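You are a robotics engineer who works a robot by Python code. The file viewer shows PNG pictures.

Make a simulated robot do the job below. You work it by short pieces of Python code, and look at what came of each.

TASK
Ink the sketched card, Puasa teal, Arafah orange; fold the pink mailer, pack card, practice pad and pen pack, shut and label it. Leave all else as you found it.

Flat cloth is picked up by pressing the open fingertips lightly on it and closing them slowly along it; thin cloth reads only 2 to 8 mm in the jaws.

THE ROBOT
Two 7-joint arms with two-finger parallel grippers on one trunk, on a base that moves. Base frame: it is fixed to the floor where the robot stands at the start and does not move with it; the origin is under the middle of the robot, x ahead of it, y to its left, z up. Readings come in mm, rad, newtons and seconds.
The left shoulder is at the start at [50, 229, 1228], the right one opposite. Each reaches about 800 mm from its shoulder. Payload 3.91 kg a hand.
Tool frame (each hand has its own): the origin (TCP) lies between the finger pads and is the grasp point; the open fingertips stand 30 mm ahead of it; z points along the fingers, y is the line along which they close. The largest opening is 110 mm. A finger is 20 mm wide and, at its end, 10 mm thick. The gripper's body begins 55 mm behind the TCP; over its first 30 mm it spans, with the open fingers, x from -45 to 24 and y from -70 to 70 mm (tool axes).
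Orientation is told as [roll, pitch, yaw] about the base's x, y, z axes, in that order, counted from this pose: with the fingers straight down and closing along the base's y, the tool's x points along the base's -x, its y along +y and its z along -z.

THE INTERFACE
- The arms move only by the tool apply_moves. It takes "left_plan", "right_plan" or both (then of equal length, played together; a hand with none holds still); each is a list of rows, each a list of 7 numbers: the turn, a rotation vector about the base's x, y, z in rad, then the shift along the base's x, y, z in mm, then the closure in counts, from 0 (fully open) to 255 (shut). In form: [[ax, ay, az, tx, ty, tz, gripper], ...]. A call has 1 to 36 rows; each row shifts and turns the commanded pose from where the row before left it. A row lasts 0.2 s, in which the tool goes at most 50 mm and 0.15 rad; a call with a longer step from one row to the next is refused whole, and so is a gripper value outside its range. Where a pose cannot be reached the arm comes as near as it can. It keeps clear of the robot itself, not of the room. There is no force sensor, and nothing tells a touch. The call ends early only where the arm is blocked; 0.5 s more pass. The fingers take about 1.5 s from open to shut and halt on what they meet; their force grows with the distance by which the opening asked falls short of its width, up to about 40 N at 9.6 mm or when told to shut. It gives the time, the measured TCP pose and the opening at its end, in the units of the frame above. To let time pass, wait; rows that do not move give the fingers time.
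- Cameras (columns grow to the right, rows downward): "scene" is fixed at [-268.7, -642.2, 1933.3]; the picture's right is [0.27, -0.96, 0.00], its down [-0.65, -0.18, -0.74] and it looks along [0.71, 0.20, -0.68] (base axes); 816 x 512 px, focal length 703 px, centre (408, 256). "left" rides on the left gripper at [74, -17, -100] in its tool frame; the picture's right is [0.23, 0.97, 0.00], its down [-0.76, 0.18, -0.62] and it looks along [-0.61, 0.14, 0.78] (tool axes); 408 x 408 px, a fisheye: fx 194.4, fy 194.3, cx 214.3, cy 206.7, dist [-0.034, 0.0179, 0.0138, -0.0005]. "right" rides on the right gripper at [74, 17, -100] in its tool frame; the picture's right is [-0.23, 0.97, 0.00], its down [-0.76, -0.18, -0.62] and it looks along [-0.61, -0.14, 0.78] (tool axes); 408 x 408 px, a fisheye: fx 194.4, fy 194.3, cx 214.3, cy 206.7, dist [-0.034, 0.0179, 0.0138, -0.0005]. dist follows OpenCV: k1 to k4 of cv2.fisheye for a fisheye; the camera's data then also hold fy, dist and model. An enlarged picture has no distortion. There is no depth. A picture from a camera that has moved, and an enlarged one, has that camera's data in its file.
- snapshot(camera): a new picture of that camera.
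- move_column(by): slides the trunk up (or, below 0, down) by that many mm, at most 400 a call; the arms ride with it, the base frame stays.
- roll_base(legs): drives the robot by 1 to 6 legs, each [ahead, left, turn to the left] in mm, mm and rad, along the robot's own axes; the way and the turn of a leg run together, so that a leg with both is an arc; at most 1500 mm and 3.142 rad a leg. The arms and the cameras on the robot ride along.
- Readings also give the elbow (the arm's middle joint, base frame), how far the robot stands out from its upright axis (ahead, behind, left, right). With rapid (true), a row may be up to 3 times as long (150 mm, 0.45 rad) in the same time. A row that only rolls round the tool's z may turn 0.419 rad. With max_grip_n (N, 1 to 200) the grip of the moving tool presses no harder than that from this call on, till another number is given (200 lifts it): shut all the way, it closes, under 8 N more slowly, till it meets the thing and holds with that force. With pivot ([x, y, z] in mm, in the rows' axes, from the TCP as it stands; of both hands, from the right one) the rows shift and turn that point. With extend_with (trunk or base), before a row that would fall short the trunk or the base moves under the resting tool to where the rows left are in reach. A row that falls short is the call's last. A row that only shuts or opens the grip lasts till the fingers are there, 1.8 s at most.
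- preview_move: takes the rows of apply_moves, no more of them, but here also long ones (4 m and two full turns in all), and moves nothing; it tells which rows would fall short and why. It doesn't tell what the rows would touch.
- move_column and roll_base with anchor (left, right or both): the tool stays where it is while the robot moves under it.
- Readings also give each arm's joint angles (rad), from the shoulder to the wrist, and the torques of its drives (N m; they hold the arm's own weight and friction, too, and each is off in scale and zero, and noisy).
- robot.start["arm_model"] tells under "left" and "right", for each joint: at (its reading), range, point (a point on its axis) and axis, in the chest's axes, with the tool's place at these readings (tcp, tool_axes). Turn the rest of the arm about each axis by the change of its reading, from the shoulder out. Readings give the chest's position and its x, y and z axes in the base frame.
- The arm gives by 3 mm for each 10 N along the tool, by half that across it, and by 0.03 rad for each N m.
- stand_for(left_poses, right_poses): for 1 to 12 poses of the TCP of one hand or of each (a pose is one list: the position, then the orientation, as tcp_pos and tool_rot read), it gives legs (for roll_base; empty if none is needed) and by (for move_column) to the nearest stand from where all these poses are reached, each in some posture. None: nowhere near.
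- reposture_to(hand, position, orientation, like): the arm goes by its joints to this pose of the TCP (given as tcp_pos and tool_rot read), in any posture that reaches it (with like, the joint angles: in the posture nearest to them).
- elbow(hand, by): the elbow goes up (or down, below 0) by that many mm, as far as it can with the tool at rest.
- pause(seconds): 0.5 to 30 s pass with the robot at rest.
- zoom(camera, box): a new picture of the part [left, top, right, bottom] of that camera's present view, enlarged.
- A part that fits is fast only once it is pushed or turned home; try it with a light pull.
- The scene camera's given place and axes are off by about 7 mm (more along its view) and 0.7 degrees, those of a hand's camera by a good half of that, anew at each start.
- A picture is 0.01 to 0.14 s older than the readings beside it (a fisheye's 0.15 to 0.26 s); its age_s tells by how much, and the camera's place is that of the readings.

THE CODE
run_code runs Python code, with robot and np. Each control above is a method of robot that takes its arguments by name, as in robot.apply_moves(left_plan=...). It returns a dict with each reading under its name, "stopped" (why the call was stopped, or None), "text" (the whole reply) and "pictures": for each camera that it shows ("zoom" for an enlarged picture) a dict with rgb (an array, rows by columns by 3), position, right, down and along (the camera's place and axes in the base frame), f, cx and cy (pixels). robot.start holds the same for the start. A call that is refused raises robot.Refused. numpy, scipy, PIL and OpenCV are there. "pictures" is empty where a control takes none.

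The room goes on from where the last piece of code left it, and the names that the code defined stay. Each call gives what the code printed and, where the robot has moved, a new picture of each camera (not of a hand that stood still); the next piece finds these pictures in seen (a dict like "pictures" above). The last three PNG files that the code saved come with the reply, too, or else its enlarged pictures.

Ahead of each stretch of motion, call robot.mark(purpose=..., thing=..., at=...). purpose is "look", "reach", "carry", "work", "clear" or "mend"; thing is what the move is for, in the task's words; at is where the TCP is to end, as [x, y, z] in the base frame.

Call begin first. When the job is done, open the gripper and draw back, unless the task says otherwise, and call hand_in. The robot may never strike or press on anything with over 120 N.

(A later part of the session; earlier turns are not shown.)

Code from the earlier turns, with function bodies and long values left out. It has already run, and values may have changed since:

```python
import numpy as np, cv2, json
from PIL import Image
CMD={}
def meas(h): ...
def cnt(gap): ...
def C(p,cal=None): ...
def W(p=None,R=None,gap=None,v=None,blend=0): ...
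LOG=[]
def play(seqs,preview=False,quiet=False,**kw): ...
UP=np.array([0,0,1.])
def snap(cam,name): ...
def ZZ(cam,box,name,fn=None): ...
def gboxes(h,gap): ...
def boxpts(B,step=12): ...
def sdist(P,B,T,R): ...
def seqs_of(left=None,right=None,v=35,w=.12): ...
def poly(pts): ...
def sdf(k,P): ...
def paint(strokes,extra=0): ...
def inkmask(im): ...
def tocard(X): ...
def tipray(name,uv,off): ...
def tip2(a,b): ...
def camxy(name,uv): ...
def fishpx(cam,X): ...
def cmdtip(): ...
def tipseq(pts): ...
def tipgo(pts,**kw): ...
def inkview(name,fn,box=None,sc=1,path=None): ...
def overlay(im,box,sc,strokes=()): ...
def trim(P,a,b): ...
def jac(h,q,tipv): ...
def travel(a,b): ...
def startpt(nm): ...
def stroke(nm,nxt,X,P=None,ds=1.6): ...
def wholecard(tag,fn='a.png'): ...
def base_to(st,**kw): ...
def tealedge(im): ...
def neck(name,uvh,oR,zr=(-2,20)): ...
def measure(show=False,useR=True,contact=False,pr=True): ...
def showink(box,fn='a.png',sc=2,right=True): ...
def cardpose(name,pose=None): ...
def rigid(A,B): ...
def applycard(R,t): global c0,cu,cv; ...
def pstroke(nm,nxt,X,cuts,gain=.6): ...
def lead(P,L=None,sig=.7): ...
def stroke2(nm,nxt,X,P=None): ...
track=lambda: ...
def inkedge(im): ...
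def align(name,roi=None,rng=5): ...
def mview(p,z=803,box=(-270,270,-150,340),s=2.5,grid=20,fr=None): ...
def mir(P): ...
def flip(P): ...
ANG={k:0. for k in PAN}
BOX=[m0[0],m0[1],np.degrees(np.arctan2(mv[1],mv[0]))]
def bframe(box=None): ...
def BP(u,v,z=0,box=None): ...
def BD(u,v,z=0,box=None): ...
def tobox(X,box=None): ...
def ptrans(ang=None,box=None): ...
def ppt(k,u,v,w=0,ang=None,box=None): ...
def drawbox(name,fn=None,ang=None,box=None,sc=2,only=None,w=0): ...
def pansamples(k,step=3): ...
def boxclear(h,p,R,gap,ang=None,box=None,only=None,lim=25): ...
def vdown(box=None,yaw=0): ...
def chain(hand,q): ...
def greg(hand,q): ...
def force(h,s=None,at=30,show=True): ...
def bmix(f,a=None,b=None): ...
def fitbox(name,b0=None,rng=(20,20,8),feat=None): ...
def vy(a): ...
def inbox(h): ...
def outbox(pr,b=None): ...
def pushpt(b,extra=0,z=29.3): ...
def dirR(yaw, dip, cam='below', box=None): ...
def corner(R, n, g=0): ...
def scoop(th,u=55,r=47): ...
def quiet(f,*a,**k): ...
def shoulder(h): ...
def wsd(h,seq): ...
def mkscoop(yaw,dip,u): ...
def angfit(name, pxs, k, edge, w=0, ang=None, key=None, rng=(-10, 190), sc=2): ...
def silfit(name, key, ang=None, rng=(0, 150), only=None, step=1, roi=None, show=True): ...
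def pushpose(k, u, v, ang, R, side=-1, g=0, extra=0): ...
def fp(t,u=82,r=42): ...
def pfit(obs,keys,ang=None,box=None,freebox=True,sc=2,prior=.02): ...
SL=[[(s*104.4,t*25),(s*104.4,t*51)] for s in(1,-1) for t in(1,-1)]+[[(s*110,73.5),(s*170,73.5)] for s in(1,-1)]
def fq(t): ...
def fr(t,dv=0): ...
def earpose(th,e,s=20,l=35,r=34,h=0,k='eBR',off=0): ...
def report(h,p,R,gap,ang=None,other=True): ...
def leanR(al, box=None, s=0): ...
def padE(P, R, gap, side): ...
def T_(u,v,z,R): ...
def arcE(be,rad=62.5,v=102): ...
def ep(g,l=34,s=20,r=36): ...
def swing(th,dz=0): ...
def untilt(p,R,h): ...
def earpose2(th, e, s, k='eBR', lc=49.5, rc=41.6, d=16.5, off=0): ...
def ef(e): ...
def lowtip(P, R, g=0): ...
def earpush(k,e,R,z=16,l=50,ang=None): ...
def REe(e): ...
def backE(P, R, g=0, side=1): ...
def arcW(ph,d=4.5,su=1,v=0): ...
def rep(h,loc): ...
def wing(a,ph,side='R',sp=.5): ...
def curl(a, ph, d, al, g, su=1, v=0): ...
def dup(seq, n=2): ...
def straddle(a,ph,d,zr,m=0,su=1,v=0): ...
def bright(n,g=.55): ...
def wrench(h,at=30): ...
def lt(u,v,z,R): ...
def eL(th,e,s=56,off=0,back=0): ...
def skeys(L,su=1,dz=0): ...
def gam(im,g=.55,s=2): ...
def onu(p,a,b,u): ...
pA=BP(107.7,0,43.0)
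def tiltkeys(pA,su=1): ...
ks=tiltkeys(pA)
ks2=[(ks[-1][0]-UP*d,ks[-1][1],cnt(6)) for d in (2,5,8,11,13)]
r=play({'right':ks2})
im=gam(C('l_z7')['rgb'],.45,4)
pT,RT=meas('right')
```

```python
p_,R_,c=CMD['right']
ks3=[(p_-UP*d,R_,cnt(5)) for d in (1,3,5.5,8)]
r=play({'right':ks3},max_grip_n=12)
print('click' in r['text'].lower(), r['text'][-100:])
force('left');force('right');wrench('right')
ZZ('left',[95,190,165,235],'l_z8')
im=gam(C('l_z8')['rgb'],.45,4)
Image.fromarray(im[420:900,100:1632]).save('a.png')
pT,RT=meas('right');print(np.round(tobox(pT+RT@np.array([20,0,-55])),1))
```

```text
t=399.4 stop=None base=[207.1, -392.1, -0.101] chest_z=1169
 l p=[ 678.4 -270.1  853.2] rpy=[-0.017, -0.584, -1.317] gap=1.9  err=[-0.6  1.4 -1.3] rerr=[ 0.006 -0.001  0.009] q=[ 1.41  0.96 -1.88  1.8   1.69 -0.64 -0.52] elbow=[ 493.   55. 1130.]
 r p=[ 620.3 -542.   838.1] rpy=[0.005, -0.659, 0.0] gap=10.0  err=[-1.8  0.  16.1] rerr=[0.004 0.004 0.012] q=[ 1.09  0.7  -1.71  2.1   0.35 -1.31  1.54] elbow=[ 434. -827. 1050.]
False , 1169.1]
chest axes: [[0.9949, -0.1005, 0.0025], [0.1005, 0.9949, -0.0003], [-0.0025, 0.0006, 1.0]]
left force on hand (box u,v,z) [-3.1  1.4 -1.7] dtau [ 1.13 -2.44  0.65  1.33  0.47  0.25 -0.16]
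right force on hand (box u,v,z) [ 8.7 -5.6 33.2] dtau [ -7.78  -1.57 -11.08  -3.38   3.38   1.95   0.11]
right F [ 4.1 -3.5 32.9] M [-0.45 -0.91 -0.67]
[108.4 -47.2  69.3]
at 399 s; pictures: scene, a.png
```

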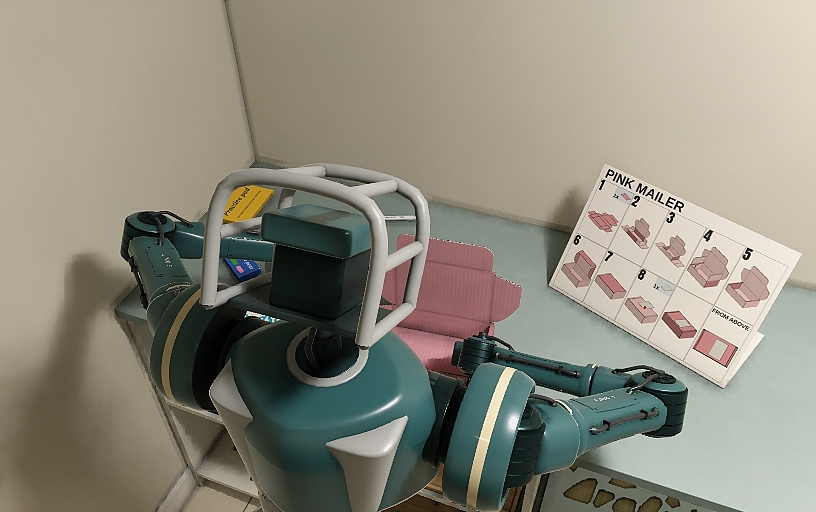

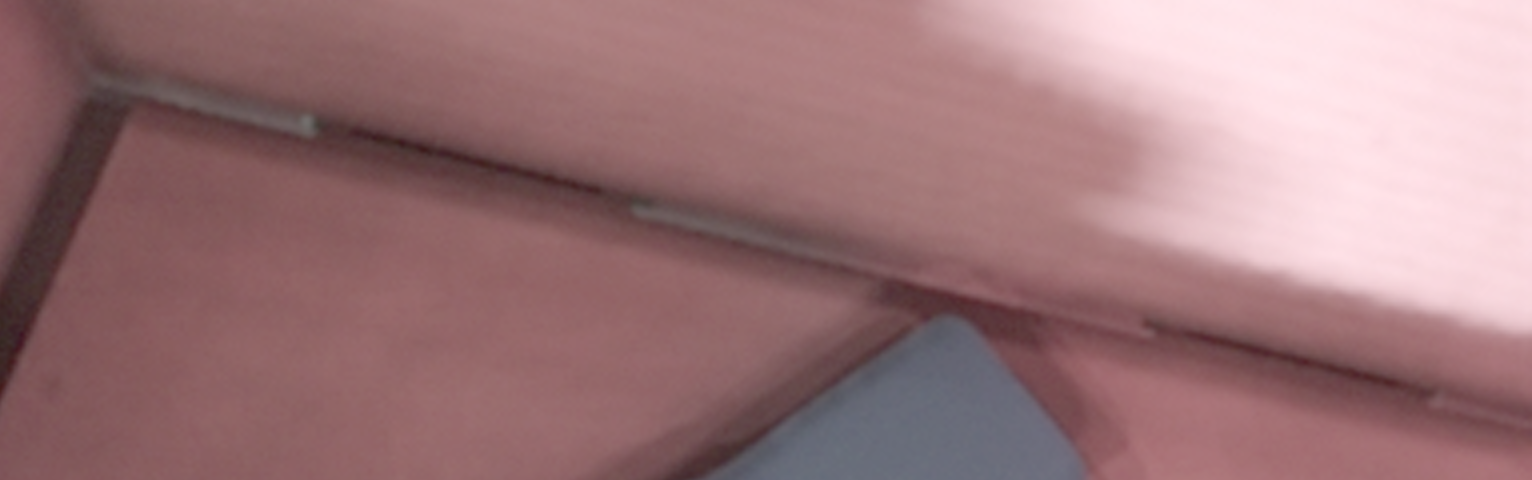

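```python
p_,R_,c=CMD['right']
r=play({'right':[(p_-UP*d,R_,cnt(5)) for d in (2.5,5)]})
force('right');wrench('right')
ZZ('left',[95,190,165,235],'l_z9')
im=gam(C('l_z9')['rgb'],.45,4)
Image.fromarray(im[420:900,100:1632]).save('a.png')
pT,RT=meas('right');print(np.round(tobox(pT+RT@np.array([20,0,-55])),1))
```

```text
t=400.2 stop=None base=[207.2, -392.2, -0.101] chest_z=1169
 l p=[ 677.3 -269.5  852.5] rpy=[-0.017, -0.584, -1.317] gap=1.9  err=[-1.7  2.  -2. ] rerr=[ 0.006 -0.001  0.009] q=[ 1.41  0.96 -1.88  1.8   1.69 -0.64 -0.52] elbow=[ 493.   55. 1130.]
 r p=[ 618.9 -541.9  835.5] rpy=[0.005, -0.649, 0.0] gap=10.0  err=[-3.2  0.1 18.5] rerr=[0.004 0.014 0.012] q=[ 1.09  0.7  -1.71  2.1   0.36 -1.31  1.53] elbow=[ 434. -830. 1051.]
right force on hand (box u,v,z) [11.5 -5.9 40.3] dtau [ -9.25  -2.94 -14.28  -3.43   4.09   2.51   0.17]
right F [ 7.3 -2.4 40.9] M [-0.97 -0.85 -0.57]
[108.3 -48.3  67.2]
at 401 s; pictures: scene, a.png
```

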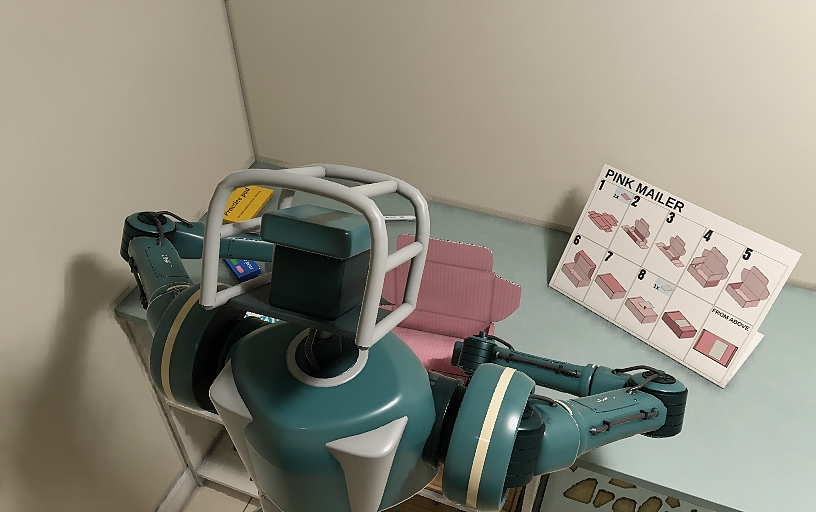

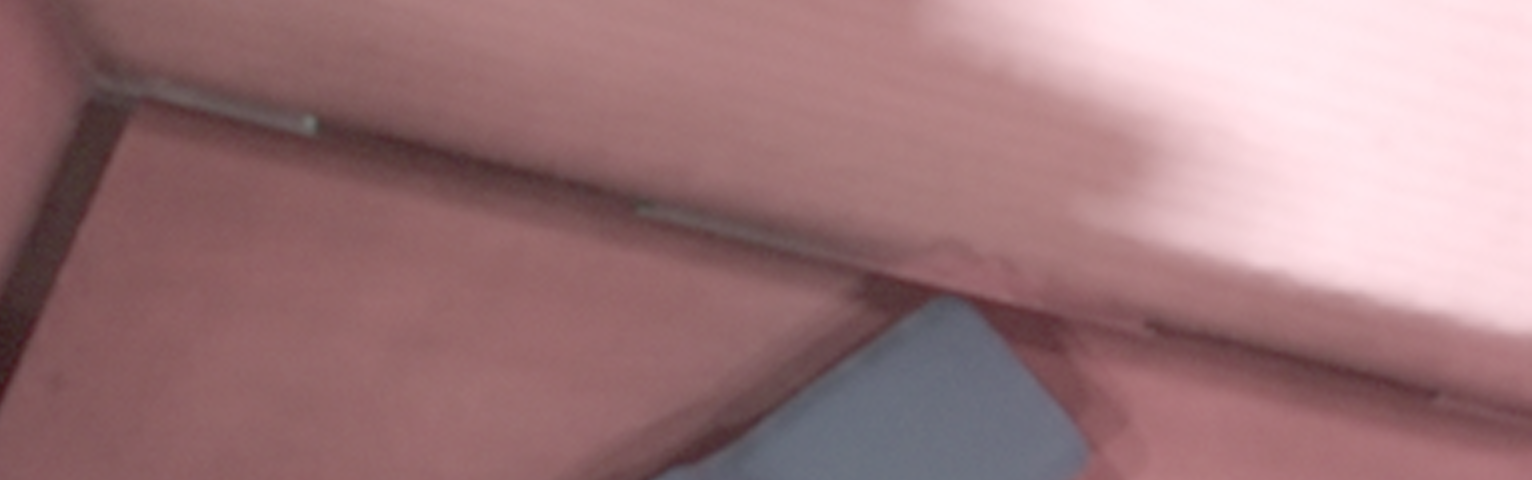

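```python
p_,R_,c=CMD['right']
r=play({'right':[(p_+UP*d,R_,cnt(5)) for d in (7,16,23,27)]},max_grip_n=4)
force('right');force('left')
ZZ('left',[95,190,165,235],'l_z10')
im=gam(C('l_z10')['rgb'],.45,4)
Image.fromarray(im[420:900,100:1632]).save('a.png')
pT,RT=meas('right');print(np.round(tobox(pT+RT@np.array([20,0,-55])),1))
snap('left','l_e8');drawbox('l_e8','b.png',ANG)
```

```text
t=401.8 stop=None base=[207.2, -392.1, -0.101] chest_z=1166
 l p=[ 679.7 -270.1  854.7] rpy=[-0.019, -0.597, -1.323] gap=2.0  err=[0.7 1.4 0.2] rerr=[-0.007 -0.003  0.002] q=[ 1.41  0.96 -1.87  1.81  1.7  -0.64 -0.54] elbow=[ 492.   57. 1129.]
 r p=[ 619.6 -543.2  842.6] rpy=[-0.001, -0.657, -0.009] gap=10.0  err=[-2.5 -1.2 -1.4] rerr=[-0.001  0.006 -0.001] q=[ 1.12  0.7  -1.72  2.13  0.36 -1.34  1.55] elbow=[ 438. -828. 1055.]
right force on hand (box u,v,z) [ 4.2 -2.1 -5.3] dtau [ 2.76 -2.06  3.08  1.29 -0.91  0.98  0.18]
left force on hand (box u,v,z) [-1.7  1.4  0.1] dtau [ 0.47 -2.19 -0.09  0.79  0.19 -0.19 -0.14]
[108.8 -47.9  73.9]
at 402 s; pictures: scene, right, a.png, b.png
```

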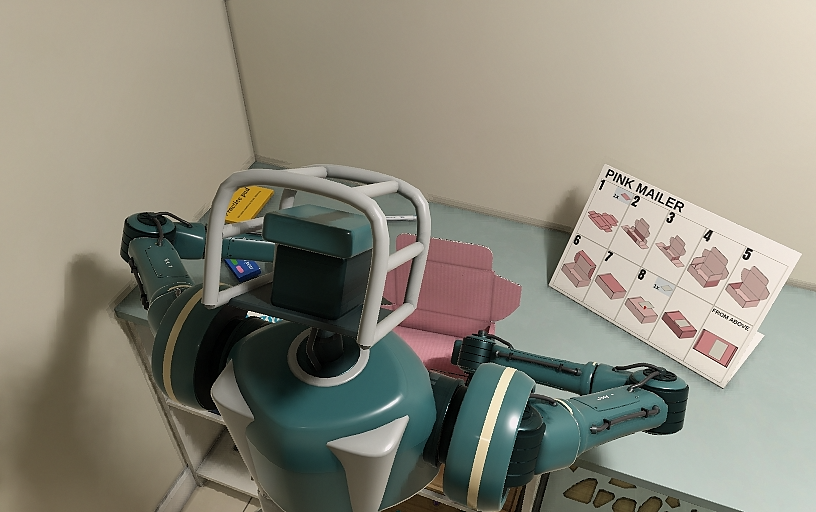

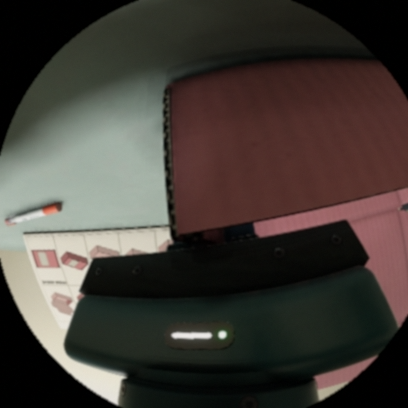

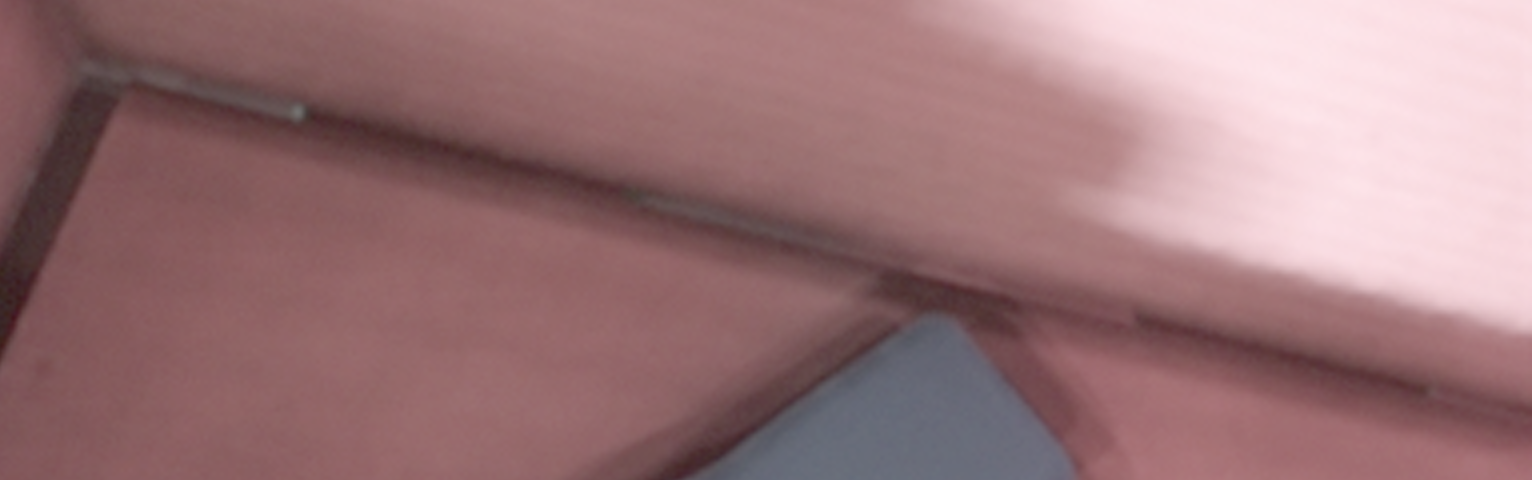

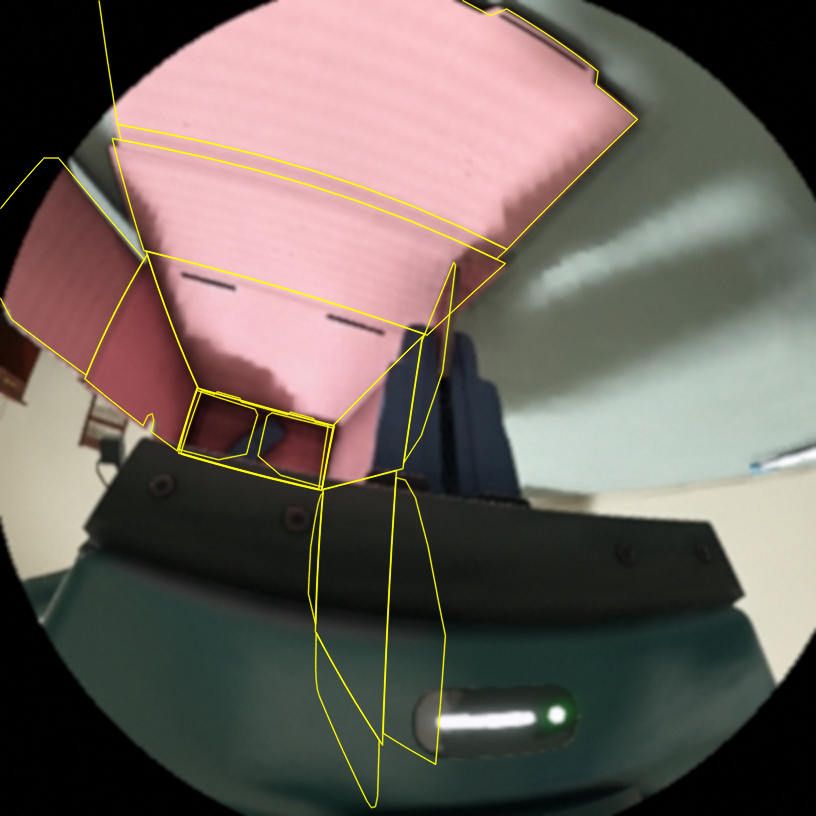

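```python
def handclear(pl,Rl,gl,pr,Rr,gr):
    P=boxpts(gboxes('left',gl),6)@Rl.T+pl
    d=sdist(P,gboxes('right',gr),pr,Rr);i=np.argmin(d);return round(float(d[i]),1),np.round(Rl.T@(P[i]-pl))
pr,Rr=meas('right');pr=pr-UP*4
for e in (14,40,65,90,115,135,150,156,162):
    p_,R_=eL(88,e)
    print(e,np.round(tobox(p_)),handclear(p_,R_,2,pr,Rr,10),{k:v for k,v in report('left',p_,R_,2,{'eBL':e,'back':88}).items() if k in('z','disp','ws','box')})
ks=[(*eL(88,e),255.) for e in np.linspace(14,156,22)[1:]]
r=play({'left':ks},preview=True)
```

```text
14 [-163.   60.   55.] (198.8, array([-45., -62., -72.])) {'z': 24, 'disp': 51, 'ws': 411, 'box': {'eBL': -0.5}}
40 [-152.   37.   56.] (161.2, array([-45., -62., -72.])) {'z': 25, 'disp': 80, 'ws': 351, 'box': {'eBL': -0.5}}
65 [-132.   22.   56.] (124.7, array([-45., -62., -72.])) {'z': 25, 'disp': 125, 'ws': 323, 'box': {'eBL': -0.5}}
90 [-108.   16.   56.] (92.8, array([ 32., -62., -98.])) {'z': 26, 'disp': 161, 'ws': 335, 'box': {'eBL': -0.5}}
115 [-84.  22.  56.] (33.9, array([ 102.,  -37., -125.])) {'z': 25, 'disp': 200, 'ws': 383, 'box': {'front': 13.8, 'eBL': -0.5}}
135 [-68.  33.  56.] (-17.8, array([ 102.,  -31., -130.])) {'z': 25, 'disp': 210, 'ws': 435, 'box': {'front': 13.0, 'back': 13.5, 'eBL': -0.5, 'lid': 3.3}}
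150 [-59.  45.  55.] (-9.5, array([  74.,    3., -130.])) {'z': 24, 'disp': 215, 'ws': 475, 'box': {'back': 5.6, 'eBL': -0.5, 'lid': -11.3}}
156 [-56.  50.  55.] (1.8, array([  75.,    3., -130.])) {'z': 24, 'disp': 216, 'ws': 491, 'box': {'back': 1.8, 'eBL': -0.5, 'lid': -17.3, 'tuck': 10.6}}
162 [-54.  56.  55.] (7.1, array([  45.,   45., -143.])) {'z': 24, 'disp': 217, 'ws': 506, 'box': {'back': -1.7, 'eBL': -0.5, 'lid': -17.9, 'tuck': -0.6}}
21 rows; every row is in reach
at 402 s; pictures: scene
```

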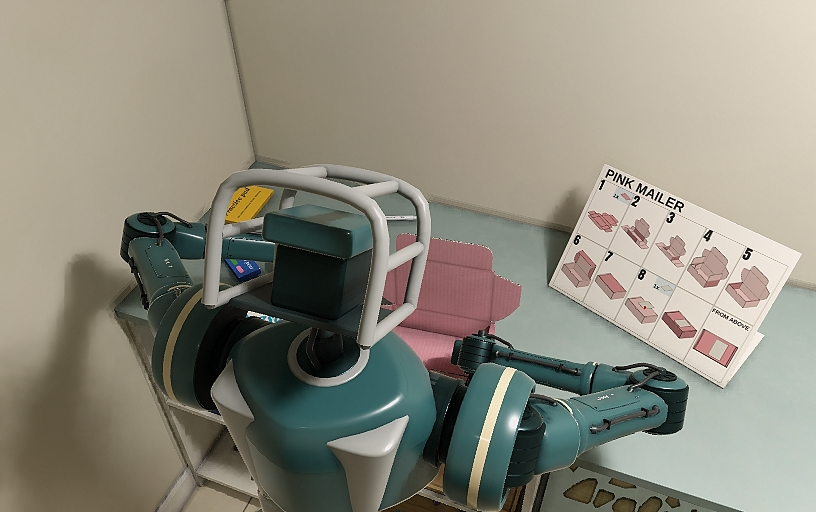

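```python
p_,R_,c=CMD['right']
tg=p_-UP*7.5
robot.mark(purpose='work',thing='pink mailer (hold it by the right wall)',at=[float(x) for x in tg])
r=play({'right':[(p_-UP*3,R_,cnt(5)),(p_-UP*6,R_,255.),(tg,R_,255.)]},max_grip_n=200)
force('right');force('left')
snap('left','l_e9');snap('right','r_e9')
b=fitbox('l_e9',BOX,(4,4,1),feat=SL[2:4]+[[(-176.5,-60),(-176.5,60)],[(-183,-60),(-183,60)]])
drawbox('l_e9','b.png',ANG);drawbox('r_e9','c.png',ANG)
ZZ('scene',[330,170,600,400],'s_z');drawbox('s_z','a.png',ANG,sc=1)
```

```text
t=402.6 stop=None base=[207.1, -392.1, -0.101] chest_z=1168
 l p=[ 680.  -270.3  853.9] rpy=[-0.021, -0.583, -1.316] gap=2.0  err=[ 1.   1.2 -0.6] rerr=[0.006 0.002 0.007] q=[ 1.42  0.96 -1.88  1.81  1.69 -0.64 -0.52] elbow=[ 493.   53. 1133.]
 r p=[ 620.3 -543.2  838.4] rpy=[0.004, -0.654, -0.002] gap=9.2  err=[-1.8 -1.2  1.9] rerr=[0.003 0.009 0.009] q=[ 1.11  0.7  -1.72  2.12  0.36 -1.32  1.54] elbow=[ 437. -827. 1050.]
right force on hand (box u,v,z) [ 4.2 -4.   2.7] dtau [ 1.18 -1.6   1.03 -0.5   0.    0.99  0.26]
left force on hand (box u,v,z) [-2.8  1.6 -1.9] dtau [ 0.76 -2.32  0.87  1.2   0.52  0.19 -0.28]
box [ 621.6 -435.6    0.4] score 21.4
at 403 s; pictures: scene, right, b.png, c.png, a.png
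```

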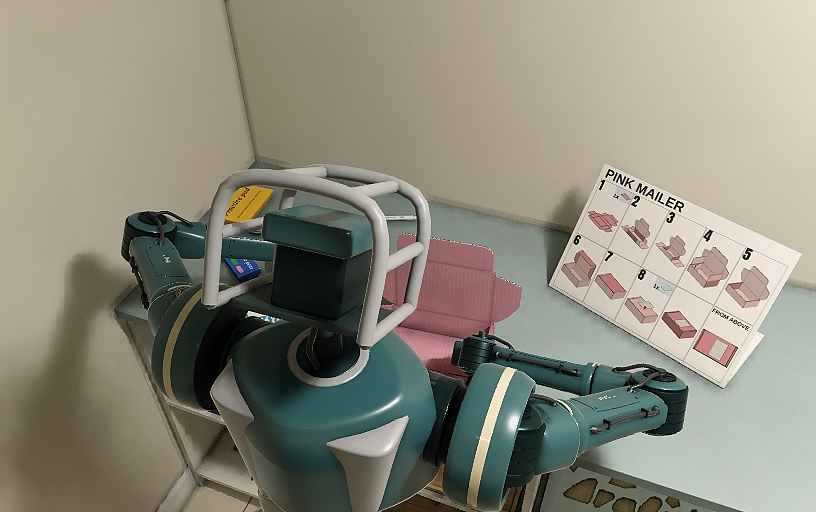

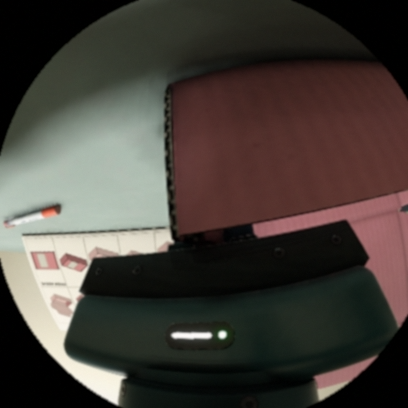

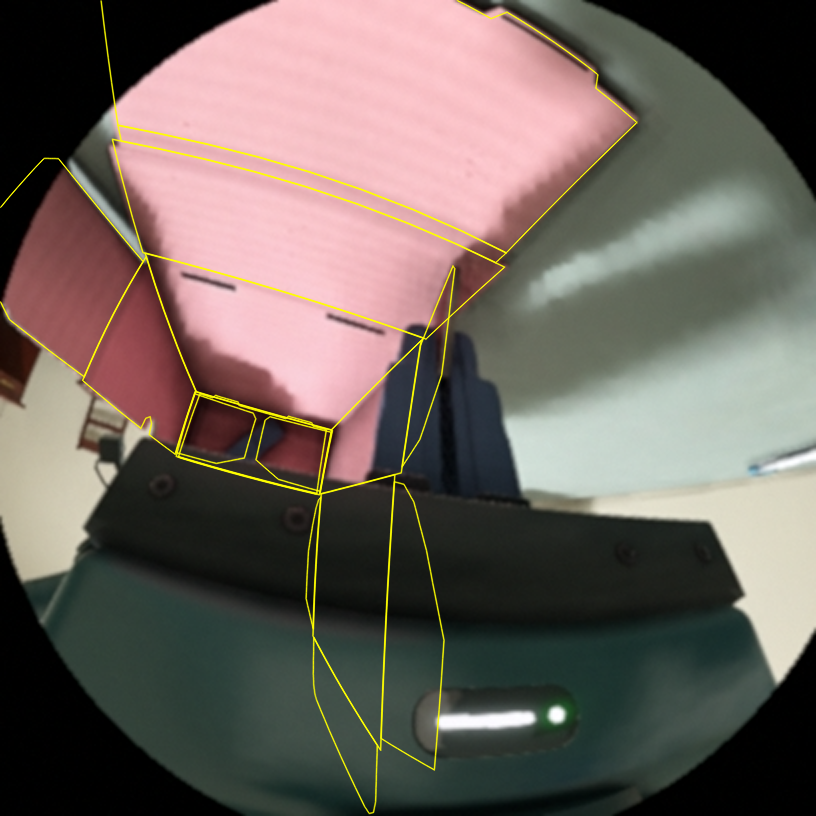

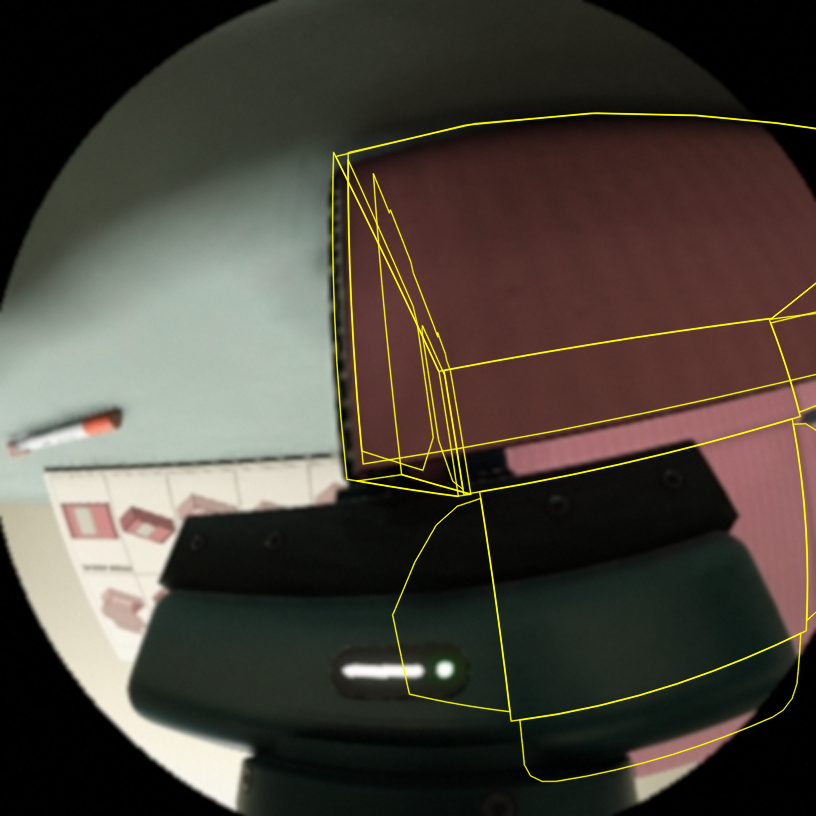

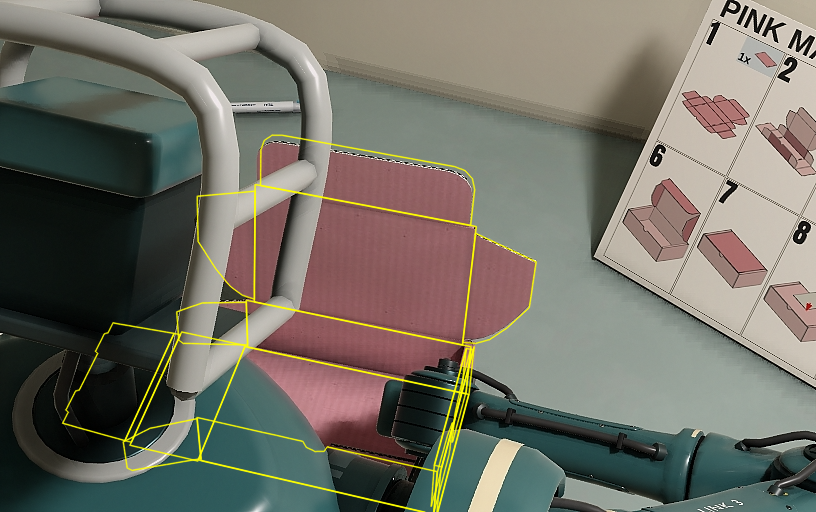

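```python
BOX=[619.8,-434.8,-0.3];ANG.update(back=88.5,front=88)
def fingerpush(k,e,R,g,l,z,side):
    # one finger (side=+-1 along tool y) touches ear k at l from hinge, height z
    su=1 if k[2]=='R' else -1;sv=1 if k[1]=='B' else -1
    Rk,t=ptrans({k:e})[k];n=Rk[:,2]
    P=Rk@np.array([su*(108+l),sv*(71.5+z-1.5),-1.5])+t
    Cs=[R@np.array([x,side*y,30]) for x in(-10,10) for y in(g/2,g/2+10)]
    c=max(Cs,key=lambda c:c@n+.05*c@BD(0,1,0)*sv)
    return P-c
R90=eL(88.5,90)[1];side=np.sign(R90[:,1]@BD(-1,0,0))
kA=[(*eL(88.5,e),255.) for e in (17,23,30.5,38,45.5,53,60.5,68,75.5,83,90)]
kB=[(fingerpush('eBL',e,R90,g,l,35,side),R90,cnt(g2)) for e,g,l,g2 in ((96,4,33,16),(108,14,36,28),(122,26,40,36),(137,36,43,36),(151,36,45,36),(161,36,46,36),(166,36,46,36))]
for (p_,R_,c),e in zip(kA[-1:]+kB,(90,96,108,122,137,151,161,166)):
    g=110*(1-c/255);rp=report('left',p_,R_,max(g,2),{'eBL':e});print(e,np.round(tobox(p_),1),rp['oth'],rp['ws'],rp['box'])
r=play({'left':kA+kB},preview=True)
```

```text
90 [-108.    15.9   55.8] 93 337 {'eBL': -0.5}
96 [-104.    14.9   55.8] 89 339 {'eBL': 3.5}
108 [-91.3  13.1  55.8] 76 344 {'eBL': 6.9}
122 [-75.1  13.1  55.8] 60 352 {'eBL': 4.7}
137 [-59.6  17.4  55.7] 44 364 {'eBL': 1.1}
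151 [-51.4  24.7  55.5] 36 374 {'eBL': 0.8}
161 [-47.   31.4  55.3] 32 381 {'eBL': 1.0}
166 [-45.7  35.2  55.2] 30 385 {'back': 11.3, 'eBL': 0.9}
18 rows; every row is in reach
at 403 s; pictures: scene
```

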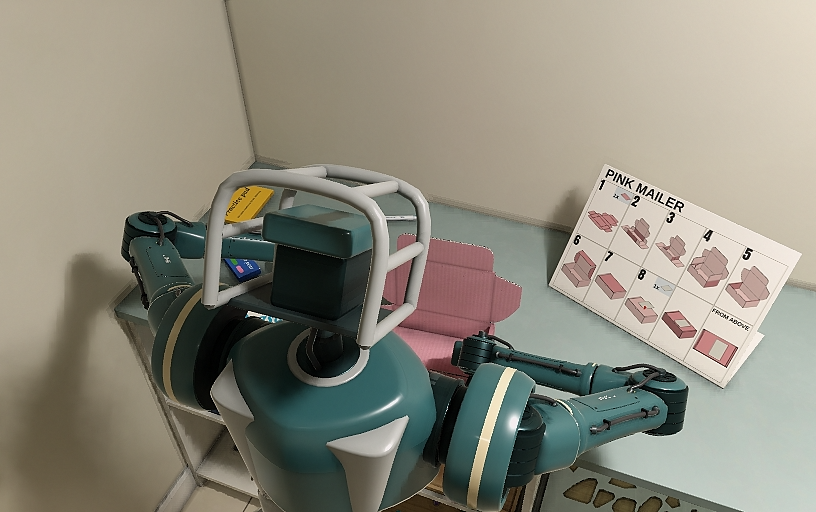

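```python
kA[-2]=(kA[-2][0],kA[-2][1],cnt(12));kA[-1]=(kA[-1][0]+BD(1,0,0)*1,kA[-1][1],cnt(26))
kB=[(fingerpush('eBL',e,R90,g,l,35,side),R90,cnt(36)) for e,g,l in ((92,20,33),(106,32,36),(122,36,40),(137,36,43),(151,36,45),(161,36,46),(166,36,46))]
robot.mark(purpose='work',thing='pink mailer back-left ear',at=[float(x) for x in kB[-1][0]])
r=play({'left':kA+kB})
ANG['eBL']=166
force('right');force('left')
snap('left','l_g1');snap('right','r_g1')
drawbox('l_g1','b.png',ANG)
ZZ('scene',[330,170,600,400],'s_z');drawbox('s_z','a.png',ANG,sc=1)
```

```text
t=406.5 stop=None base=[207.2, -392.1, -0.101] chest_z=1166
 l p=[ 654.4 -386.8  854.6] rpy=[0.001, -0.569, -0.006] gap=35.7  err=[-0.9  2.5 -0.6] rerr=[ 0.001 -0.002 -0.   ] q=[ 1.18  0.41 -1.66  1.92  0.58 -1.52  1.69] elbow=[ 557.  -89. 1053.]
 r p=[ 619.9 -541.4  839.5] rpy=[0.001, -0.653, -0.008] gap=9.1  err=[-2.2  0.6  3. ] rerr=[0.001 0.01  0.001] q=[ 1.11  0.69 -1.72  2.11  0.37 -1.33  1.55] elbow=[ 439. -826. 1050.]
right force on hand (box u,v,z) [ 2.1 -1.3  2.9] dtau [ 0.51 -0.92 -0.95 -0.17  0.25  0.49  0.04]
left force on hand (box u,v,z) [-0.  -1.7 -0.4] dtau [ 2.48  0.44  0.4  -0.93 -0.05  0.06 -0.12]
at 407 s; pictures: scene, left, b.png, a.png
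```

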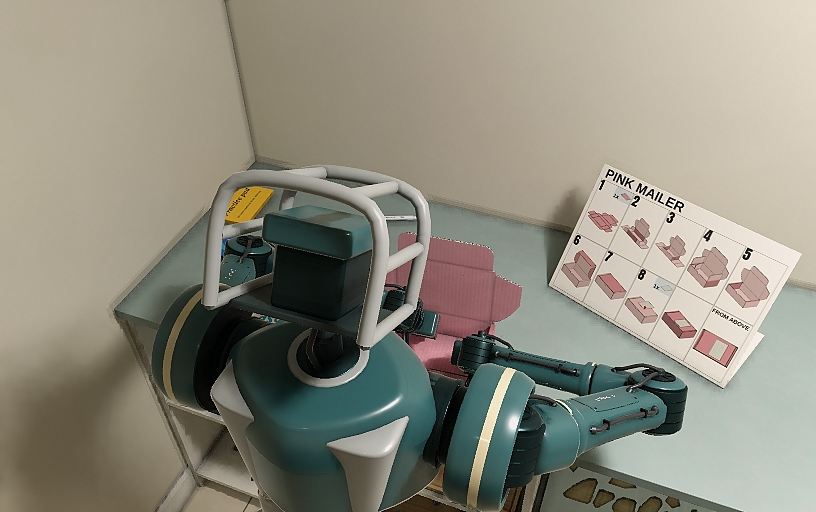

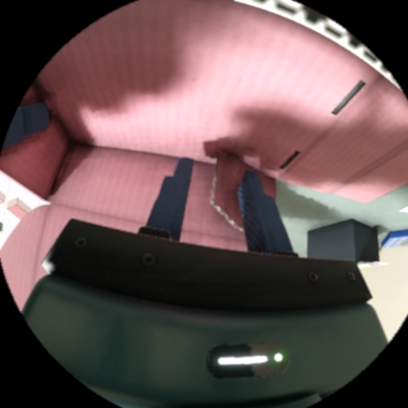

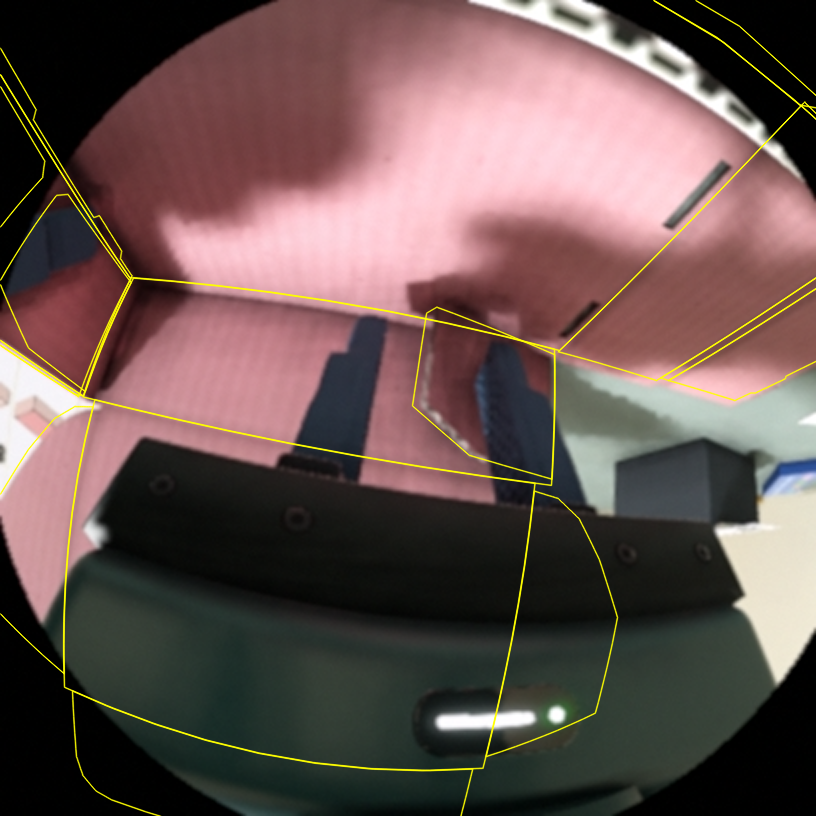

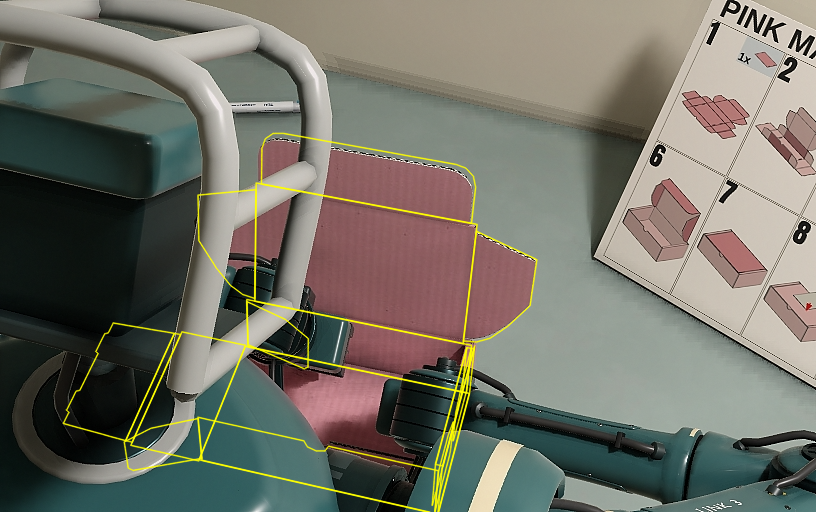

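```python
RV=leanR(-8)
pe=fingerpush('eBL',169,R90,36,46,35,side)
def eF(e,l=48,z=38): return earpush('eFL',e,RV,z=z,l=l)
st=eF(-27)+BD(.45,-.89,0)*7
wC=[W(pe,R90,36,v=12),W(pe-R90[:,2]*62,R90,36,v=30,blend=20),W(st+UP*58,RV,0,blend=22),W(st,RV,0,v=25)]
sq=seqs_of(left=wC,v=42,w=.13)['left']
sw=[(eF(e),RV,255.) for e in (-20,-4,14,34,54,74,94,114,133,150,162,168)]
for p_,R_,c in sq:
    g=110*(1-c/255);rp=report('left',p_,R_,max(g,2),{'eBL':88});print(np.round(tobox(p_)),round(g),rp['oth'],rp['ws'],rp['box'])
for (p_,R_,c),e in zip(sw,(-20,-4,14,34,54,74,94,114,133,150,162,168)):
    rp=report('left',p_,R_,0,{'eBL':88,'eFL':e});print(e,np.round(tobox(p_)),rp['oth'],rp['ws'],rp['box'])
r=play({'left':sq+sw},preview=True)
```

```text
[-45.  33.  62.] 36 28 380 {'back': 13.3}
[-45.  18.  86.] 36 28 360 {}
[-52.  -3. 107.] 0 35 337 {}
[-73. -28. 112.] 0 61 312 {}
[-94. -53. 116.] 0 87 291 {}
[-114.  -78.  120.] 0 113 273 {}
[-135. -103.  123.] 0 139 258 {}
[-145. -114.  103.] 0 144 258 {}
[-145. -114.   79.] 0 139 266 {'eFL': 5.4}
[-145. -114.   68.] 0 137 270 {'eFL': 4.7}
-20 [-152. -103.   68.] 144 278 {'eFL': -0.9}
-4 [-159.  -88.   68.] 150 288 {'eFL': -0.6}
14 [-162.  -74.   68.] 153 300 {'eFL': -0.0}
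34 [-161.  -59.   68.] 151 314 {'eFL': 0.8}
54 [-153.  -43.   68.] 144 330 {'eFL': 1.2}
74 [-139.  -30.   68.] 129 346 {'eFL': 0.7}
94 [-121.  -24.   68.] 112 357 {'eFL': -0.3}
114 [-106.  -23.   68.] 97 363 {'eFL': 0.8}
133 [-91. -27.  68.] 82 365 {'eFL': 1.5}
150 [-78. -36.  68.] 69 363 {'eFL': 1.4}
162 [-71. -45.  68.] 62 359 {'eFL': 0.4}
168 [-68. -50.  68.] 59 356 {'front': 11.5, 'eFL': 0.6}
22 rows; every row is in reach
at 407 s; pictures: scene
```

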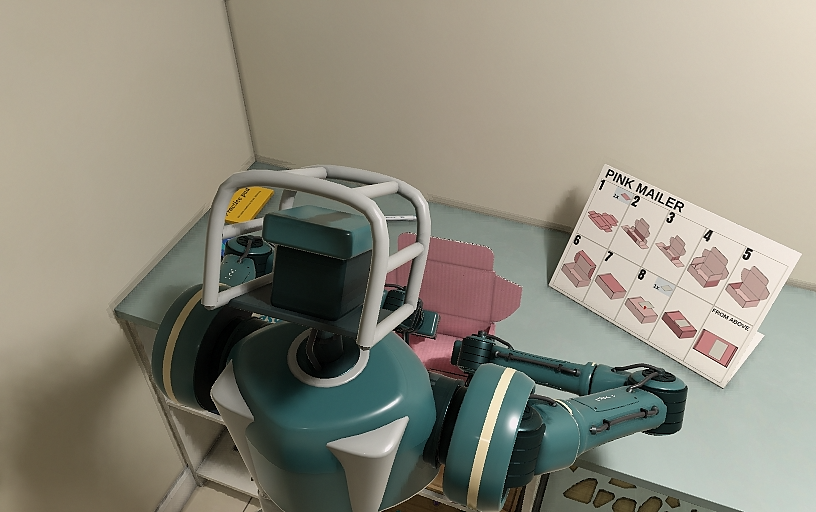

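```python
robot.mark(purpose='reach',thing='pink mailer front-left ear',at=[float(x) for x in st])
r=play({'left':[(pe,R90,cnt(36))]+sq},quiet=True)
snap('left','l_g2')
robot.mark(purpose='work',thing='pink mailer front-left ear',at=[float(x) for x in sw[-1][0]])
r=play({'left':sw})
ANG.update(eBL=87,eFL=168)
force('right');force('left')
snap('left','l_g3')
drawbox('l_g2','a.png',{**ANG,'eFL':-27});drawbox('l_g3','b.png',ANG)
ZZ('scene',[330,170,600,400],'s_z');drawbox('s_z','c.png',ANG,sc=1)
```

```text
t=412.0 stop=None base=[207.2, -392.1, -0.101] chest_z=1167
 l p=[ 569.3 -367.3  868.2] rpy=[-0.139, 0.001, -0.008] gap=0.1  err=[-1.1 -0.8  0.5] rerr=[ 0.001  0.001 -0.003] q=[ 1.1   0.57 -1.44  2.02  1.17 -1.49  1.51] elbow=[ 537.  -42. 1049.]
 r p=[ 620.3 -541.   839.7] rpy=[0.002, -0.655, -0.004] gap=9.1  err=[-1.8  1.   3.2] rerr=[0.002 0.008 0.006] q=[ 1.11  0.69 -1.72  2.11  0.36 -1.32  1.54] elbow=[ 440. -825. 1054.]
right force on hand (box u,v,z) [ 1.4 -0.6  3.3] dtau [ 0.4   0.03 -1.56 -0.12  0.36  0.42  0.12]
left force on hand (box u,v,z) [ 0.1  0.5 -0.4] dtau [ 1.18 -0.11 -0.3  -0.5   0.3   0.04  0.04]
at 412 s; pictures: scene, left, a.png, b.png, c.png
```

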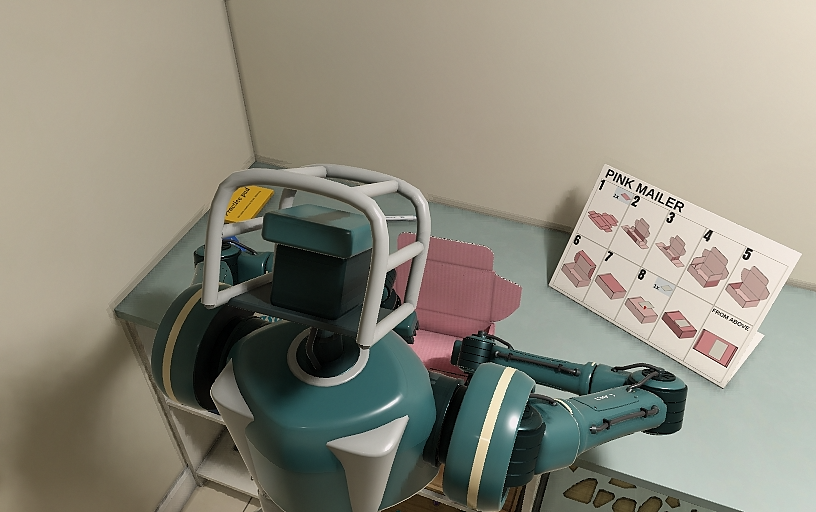

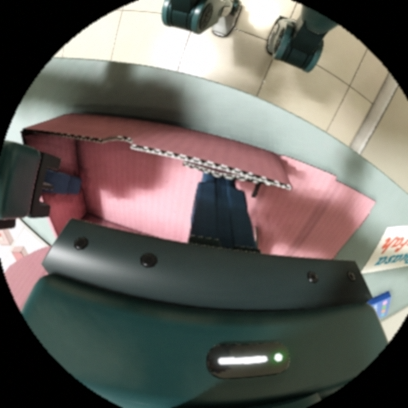

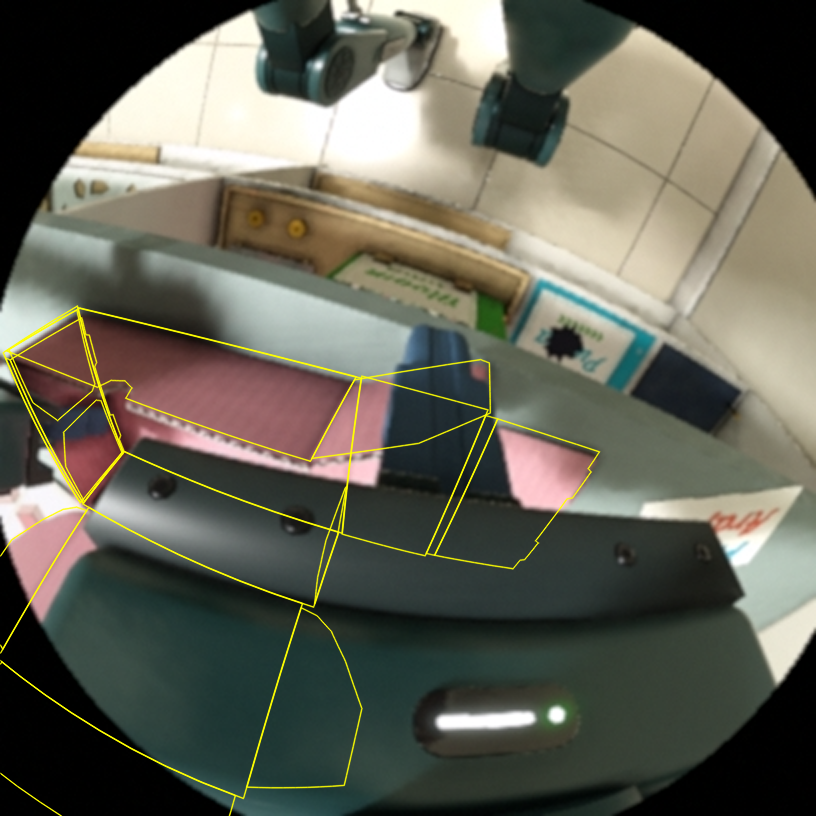

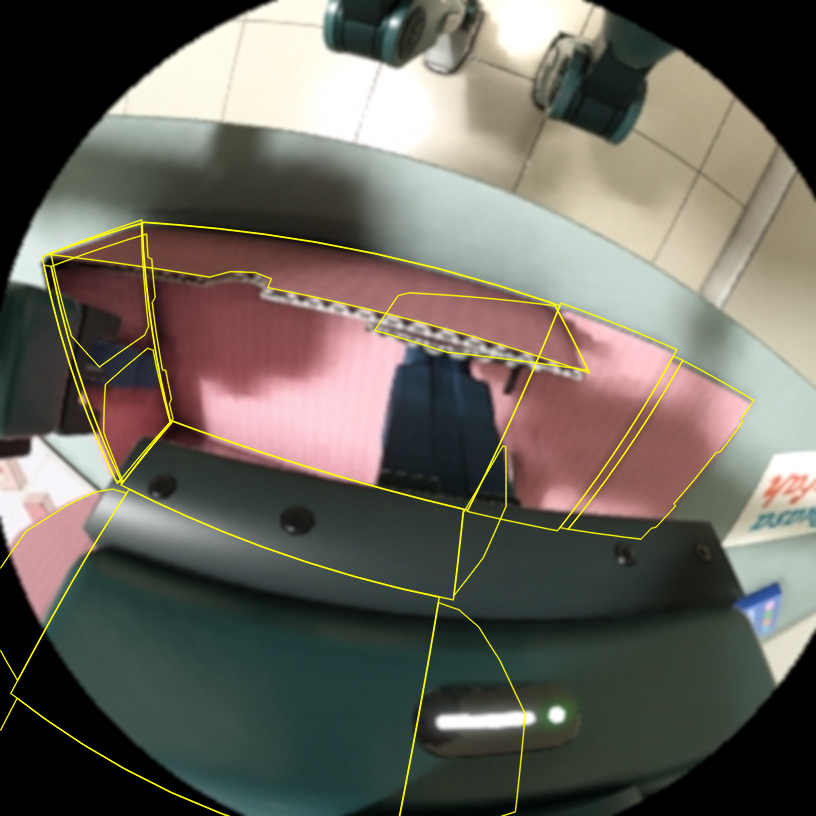

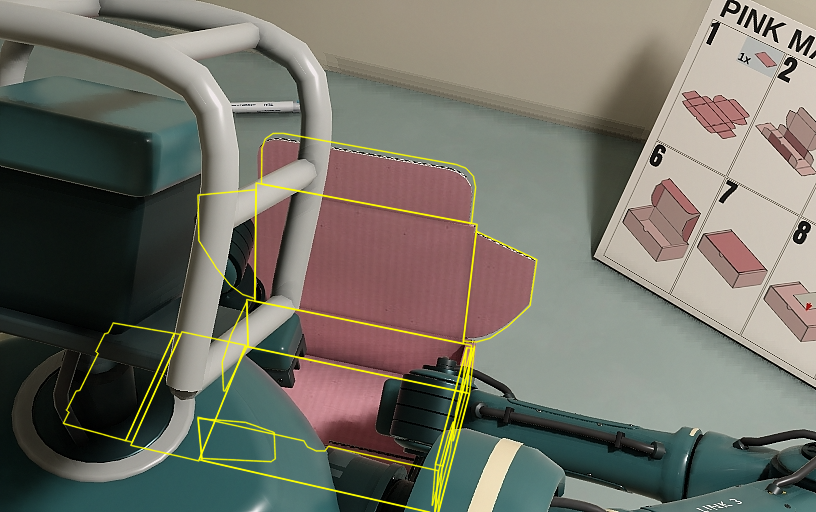

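```python
for i,(s,c) in enumerate(LOG[-34:]):
    p_,R_,g_=c['right'];z=bframe()[1].T@R_[:,2]
    print(len(LOG)-34+i,round(s['clock'],1),'tip',np.round(tobox(p_+30*R_[:,2]),1),'meas',np.round(tobox(np.array(s['right_tcp_pos'])+30*R_[:,2]),1),'z',np.round(z,2),'al',round(np.degrees(np.arctan2(-z[0],-z[2])),1),'gap',round(110*(1-g_/255),1))
```

```text
120 339.1 tip [135.2  46.4  35.4] meas [136.   46.5  36.7] z [-0.84  0.03 -0.54] al 57.1 gap 0.0
121 342.4 tip [129.2  46.   39.6] meas [131.4  44.9  40.9] z [-0.68 -0.01 -0.74] al 42.5 gap 0.0
122 345.0 tip [136.4  50.7  35.7] meas [138.   47.9  36.3] z [-0.83  0.06 -0.56] al 56.0 gap 0.0
123 347.8 tip [144.2  63.8  30.4] meas [146.   63.3  30.1] z [-0.6  -0.01 -0.8 ] al 36.6 gap 0.0
124 351.8 tip [70.7 49.1 28.3] meas [71.1 46.6 27.1] z [ 0.48  0.19 -0.86] al -29.0 gap 0.0
125 354.0 tip [108.8  29.9  30.6] meas [108.6  29.   30.9] z [-0.05  0.45 -0.89] al 3.3 gap 0.0
126 354.7 tip [108.8  29.9  30.6] meas [108.3  29.7  31.3] z [-0.05  0.45 -0.89] al 3.3 gap 24.0
127 356.1 tip [114.  -10.3  76. ] meas [115.3 -12.   77.8] z [-0.02  0.26 -0.97] al 1.4 gap 24.0
128 359.1 tip [ 134.7 -127.6   20. ] meas [ 135.4 -129.4   19.1] z [-0.07  0.   -1.  ] al 4.0 gap 0.0
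129 362.1 tip [ 62.8 -46.5  16. ] meas [ 62.8 -46.8  15.8] z [-0.24  0.   -0.97] al 14.0 gap 0.0
130 364.2 tip [265.3  -7.    5. ] meas [265.5  -7.5   4.4] z [ 0.  0. -1.] al -0.0 gap 0.0
131 365.7 tip [250.7  -2.4  -1.6] meas [253.6  -3.3   0.2] z [ 0.  0. -1.] al -0.0 gap 0.0
132 367.8 tip [236.6  -2.3  40.3] meas [239.9  -4.2  41.1] z [ 0.  0. -1.] al -0.0 gap 0.0
133 370.7 tip [220.4  -2.2  40. ] meas [221.7  -2.6  39.9] z [-0.67  0.   -0.74] al 42.0 gap 0.0
134 373.7 tip [134.4  -1.7  81.5] meas [135.   -3.7  82.2] z [-0.67  0.   -0.74] al 42.0 gap 56.0
135 376.5 tip [89.7 -1.5 44.9] meas [89.4 -1.9 57.3] z [-0.2   0.   -0.98] al 11.5 gap 44.5
136 379.2 tip [89.7 -1.5 50.9] meas [89.5 -2.2 53.8] z [-0.2   0.   -0.98] al 11.5 gap 44.5
137 382.9 tip [89.7 -1.5 50.9] meas [88.5 -1.4 49.9] z [-0.2   0.   -0.98] al 11.5 gap 44.5
138 384.2 tip [89.7 -1.5 50.9] meas [88.8 -1.6 49.4] z [-0.2   0.   -0.98] al 11.5 gap 44.5
139 385.8 tip [89.7 -1.5 50.9] meas [91.  -1.7 49.8] z [-0.2   0.   -0.98] al 11.5 gap 44.5
140 387.1 tip [94.7 -1.1 34.8] meas [95.5 -0.7 34.2] z [-0.11  0.   -0.99] al 6.1 gap 34.3
141 389.0 tip [108.1  -1.2  25.2] meas [106.6  -1.2  24.5] z [ 0.  0. -1.] al -0.0 gap 6.0
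142 391.9 tip [108.1  -1.2  12.2] meas [107.7  -1.6  17.6] z [ 0.  0. -1.] al -0.0 gap 6.0
143 393.1 tip [107.1  -1.2   0.2] meas [107.6  -1.5  17.2] z [ 0.  0. -1.] al -0.0 gap 0.0
144 394.6 tip [107.1  -1.2  15.2] meas [108.   -2.4  12.7] z [ 0.  0. -1.] al -0.0 gap 6.0
145 396.6 tip [107.3  21.3  19.4] meas [107.1  19.3  18.9] z [ 0.    0.62 -0.79] al -0.2 gap 6.0
146 397.8 tip [107.3  21.3   6.4] meas [107.9  19.7  16.8] z [ 0.    0.62 -0.79] al -0.2 gap 6.0
147 399.4 tip [107.3  21.3  -1.6] meas [107.3  19.5  14.5] z [ 0.    0.62 -0.79] al -0.2 gap 5.0
148 400.2 tip [107.3  21.3  -6.6] meas [107.2  18.1  11.9] z [ 0.    0.62 -0.79] al -0.2 gap 5.0
149 401.8 tip [107.3  21.3  20.4] meas [108.5  18.8  19. ] z [ 0.    0.62 -0.79] al -0.2 gap 5.0
150 402.6 tip [107.3  21.3  12.9] meas [108.5  19.5  14.8] z [ 0.    0.62 -0.79] al -0.2 gap 0.0
151 406.5 tip [107.3  21.3  12.9] meas [106.7  19.1  15.9] z [ 0.    0.62 -0.79] al -0.2 gap 0.0
152 409.2 tip [107.3  21.3  12.9] meas [106.4  19.2  16. ] z [ 0.    0.62 -0.79] al -0.2 gap 0.0
153 412.0 tip [107.3  21.3  12.9] meas [106.3  19.5  16.1] z [ 0.    0.62 -0.79] al -0.2 gap 0.0
at 412 s; pictures: none, as the robot has not moved
```

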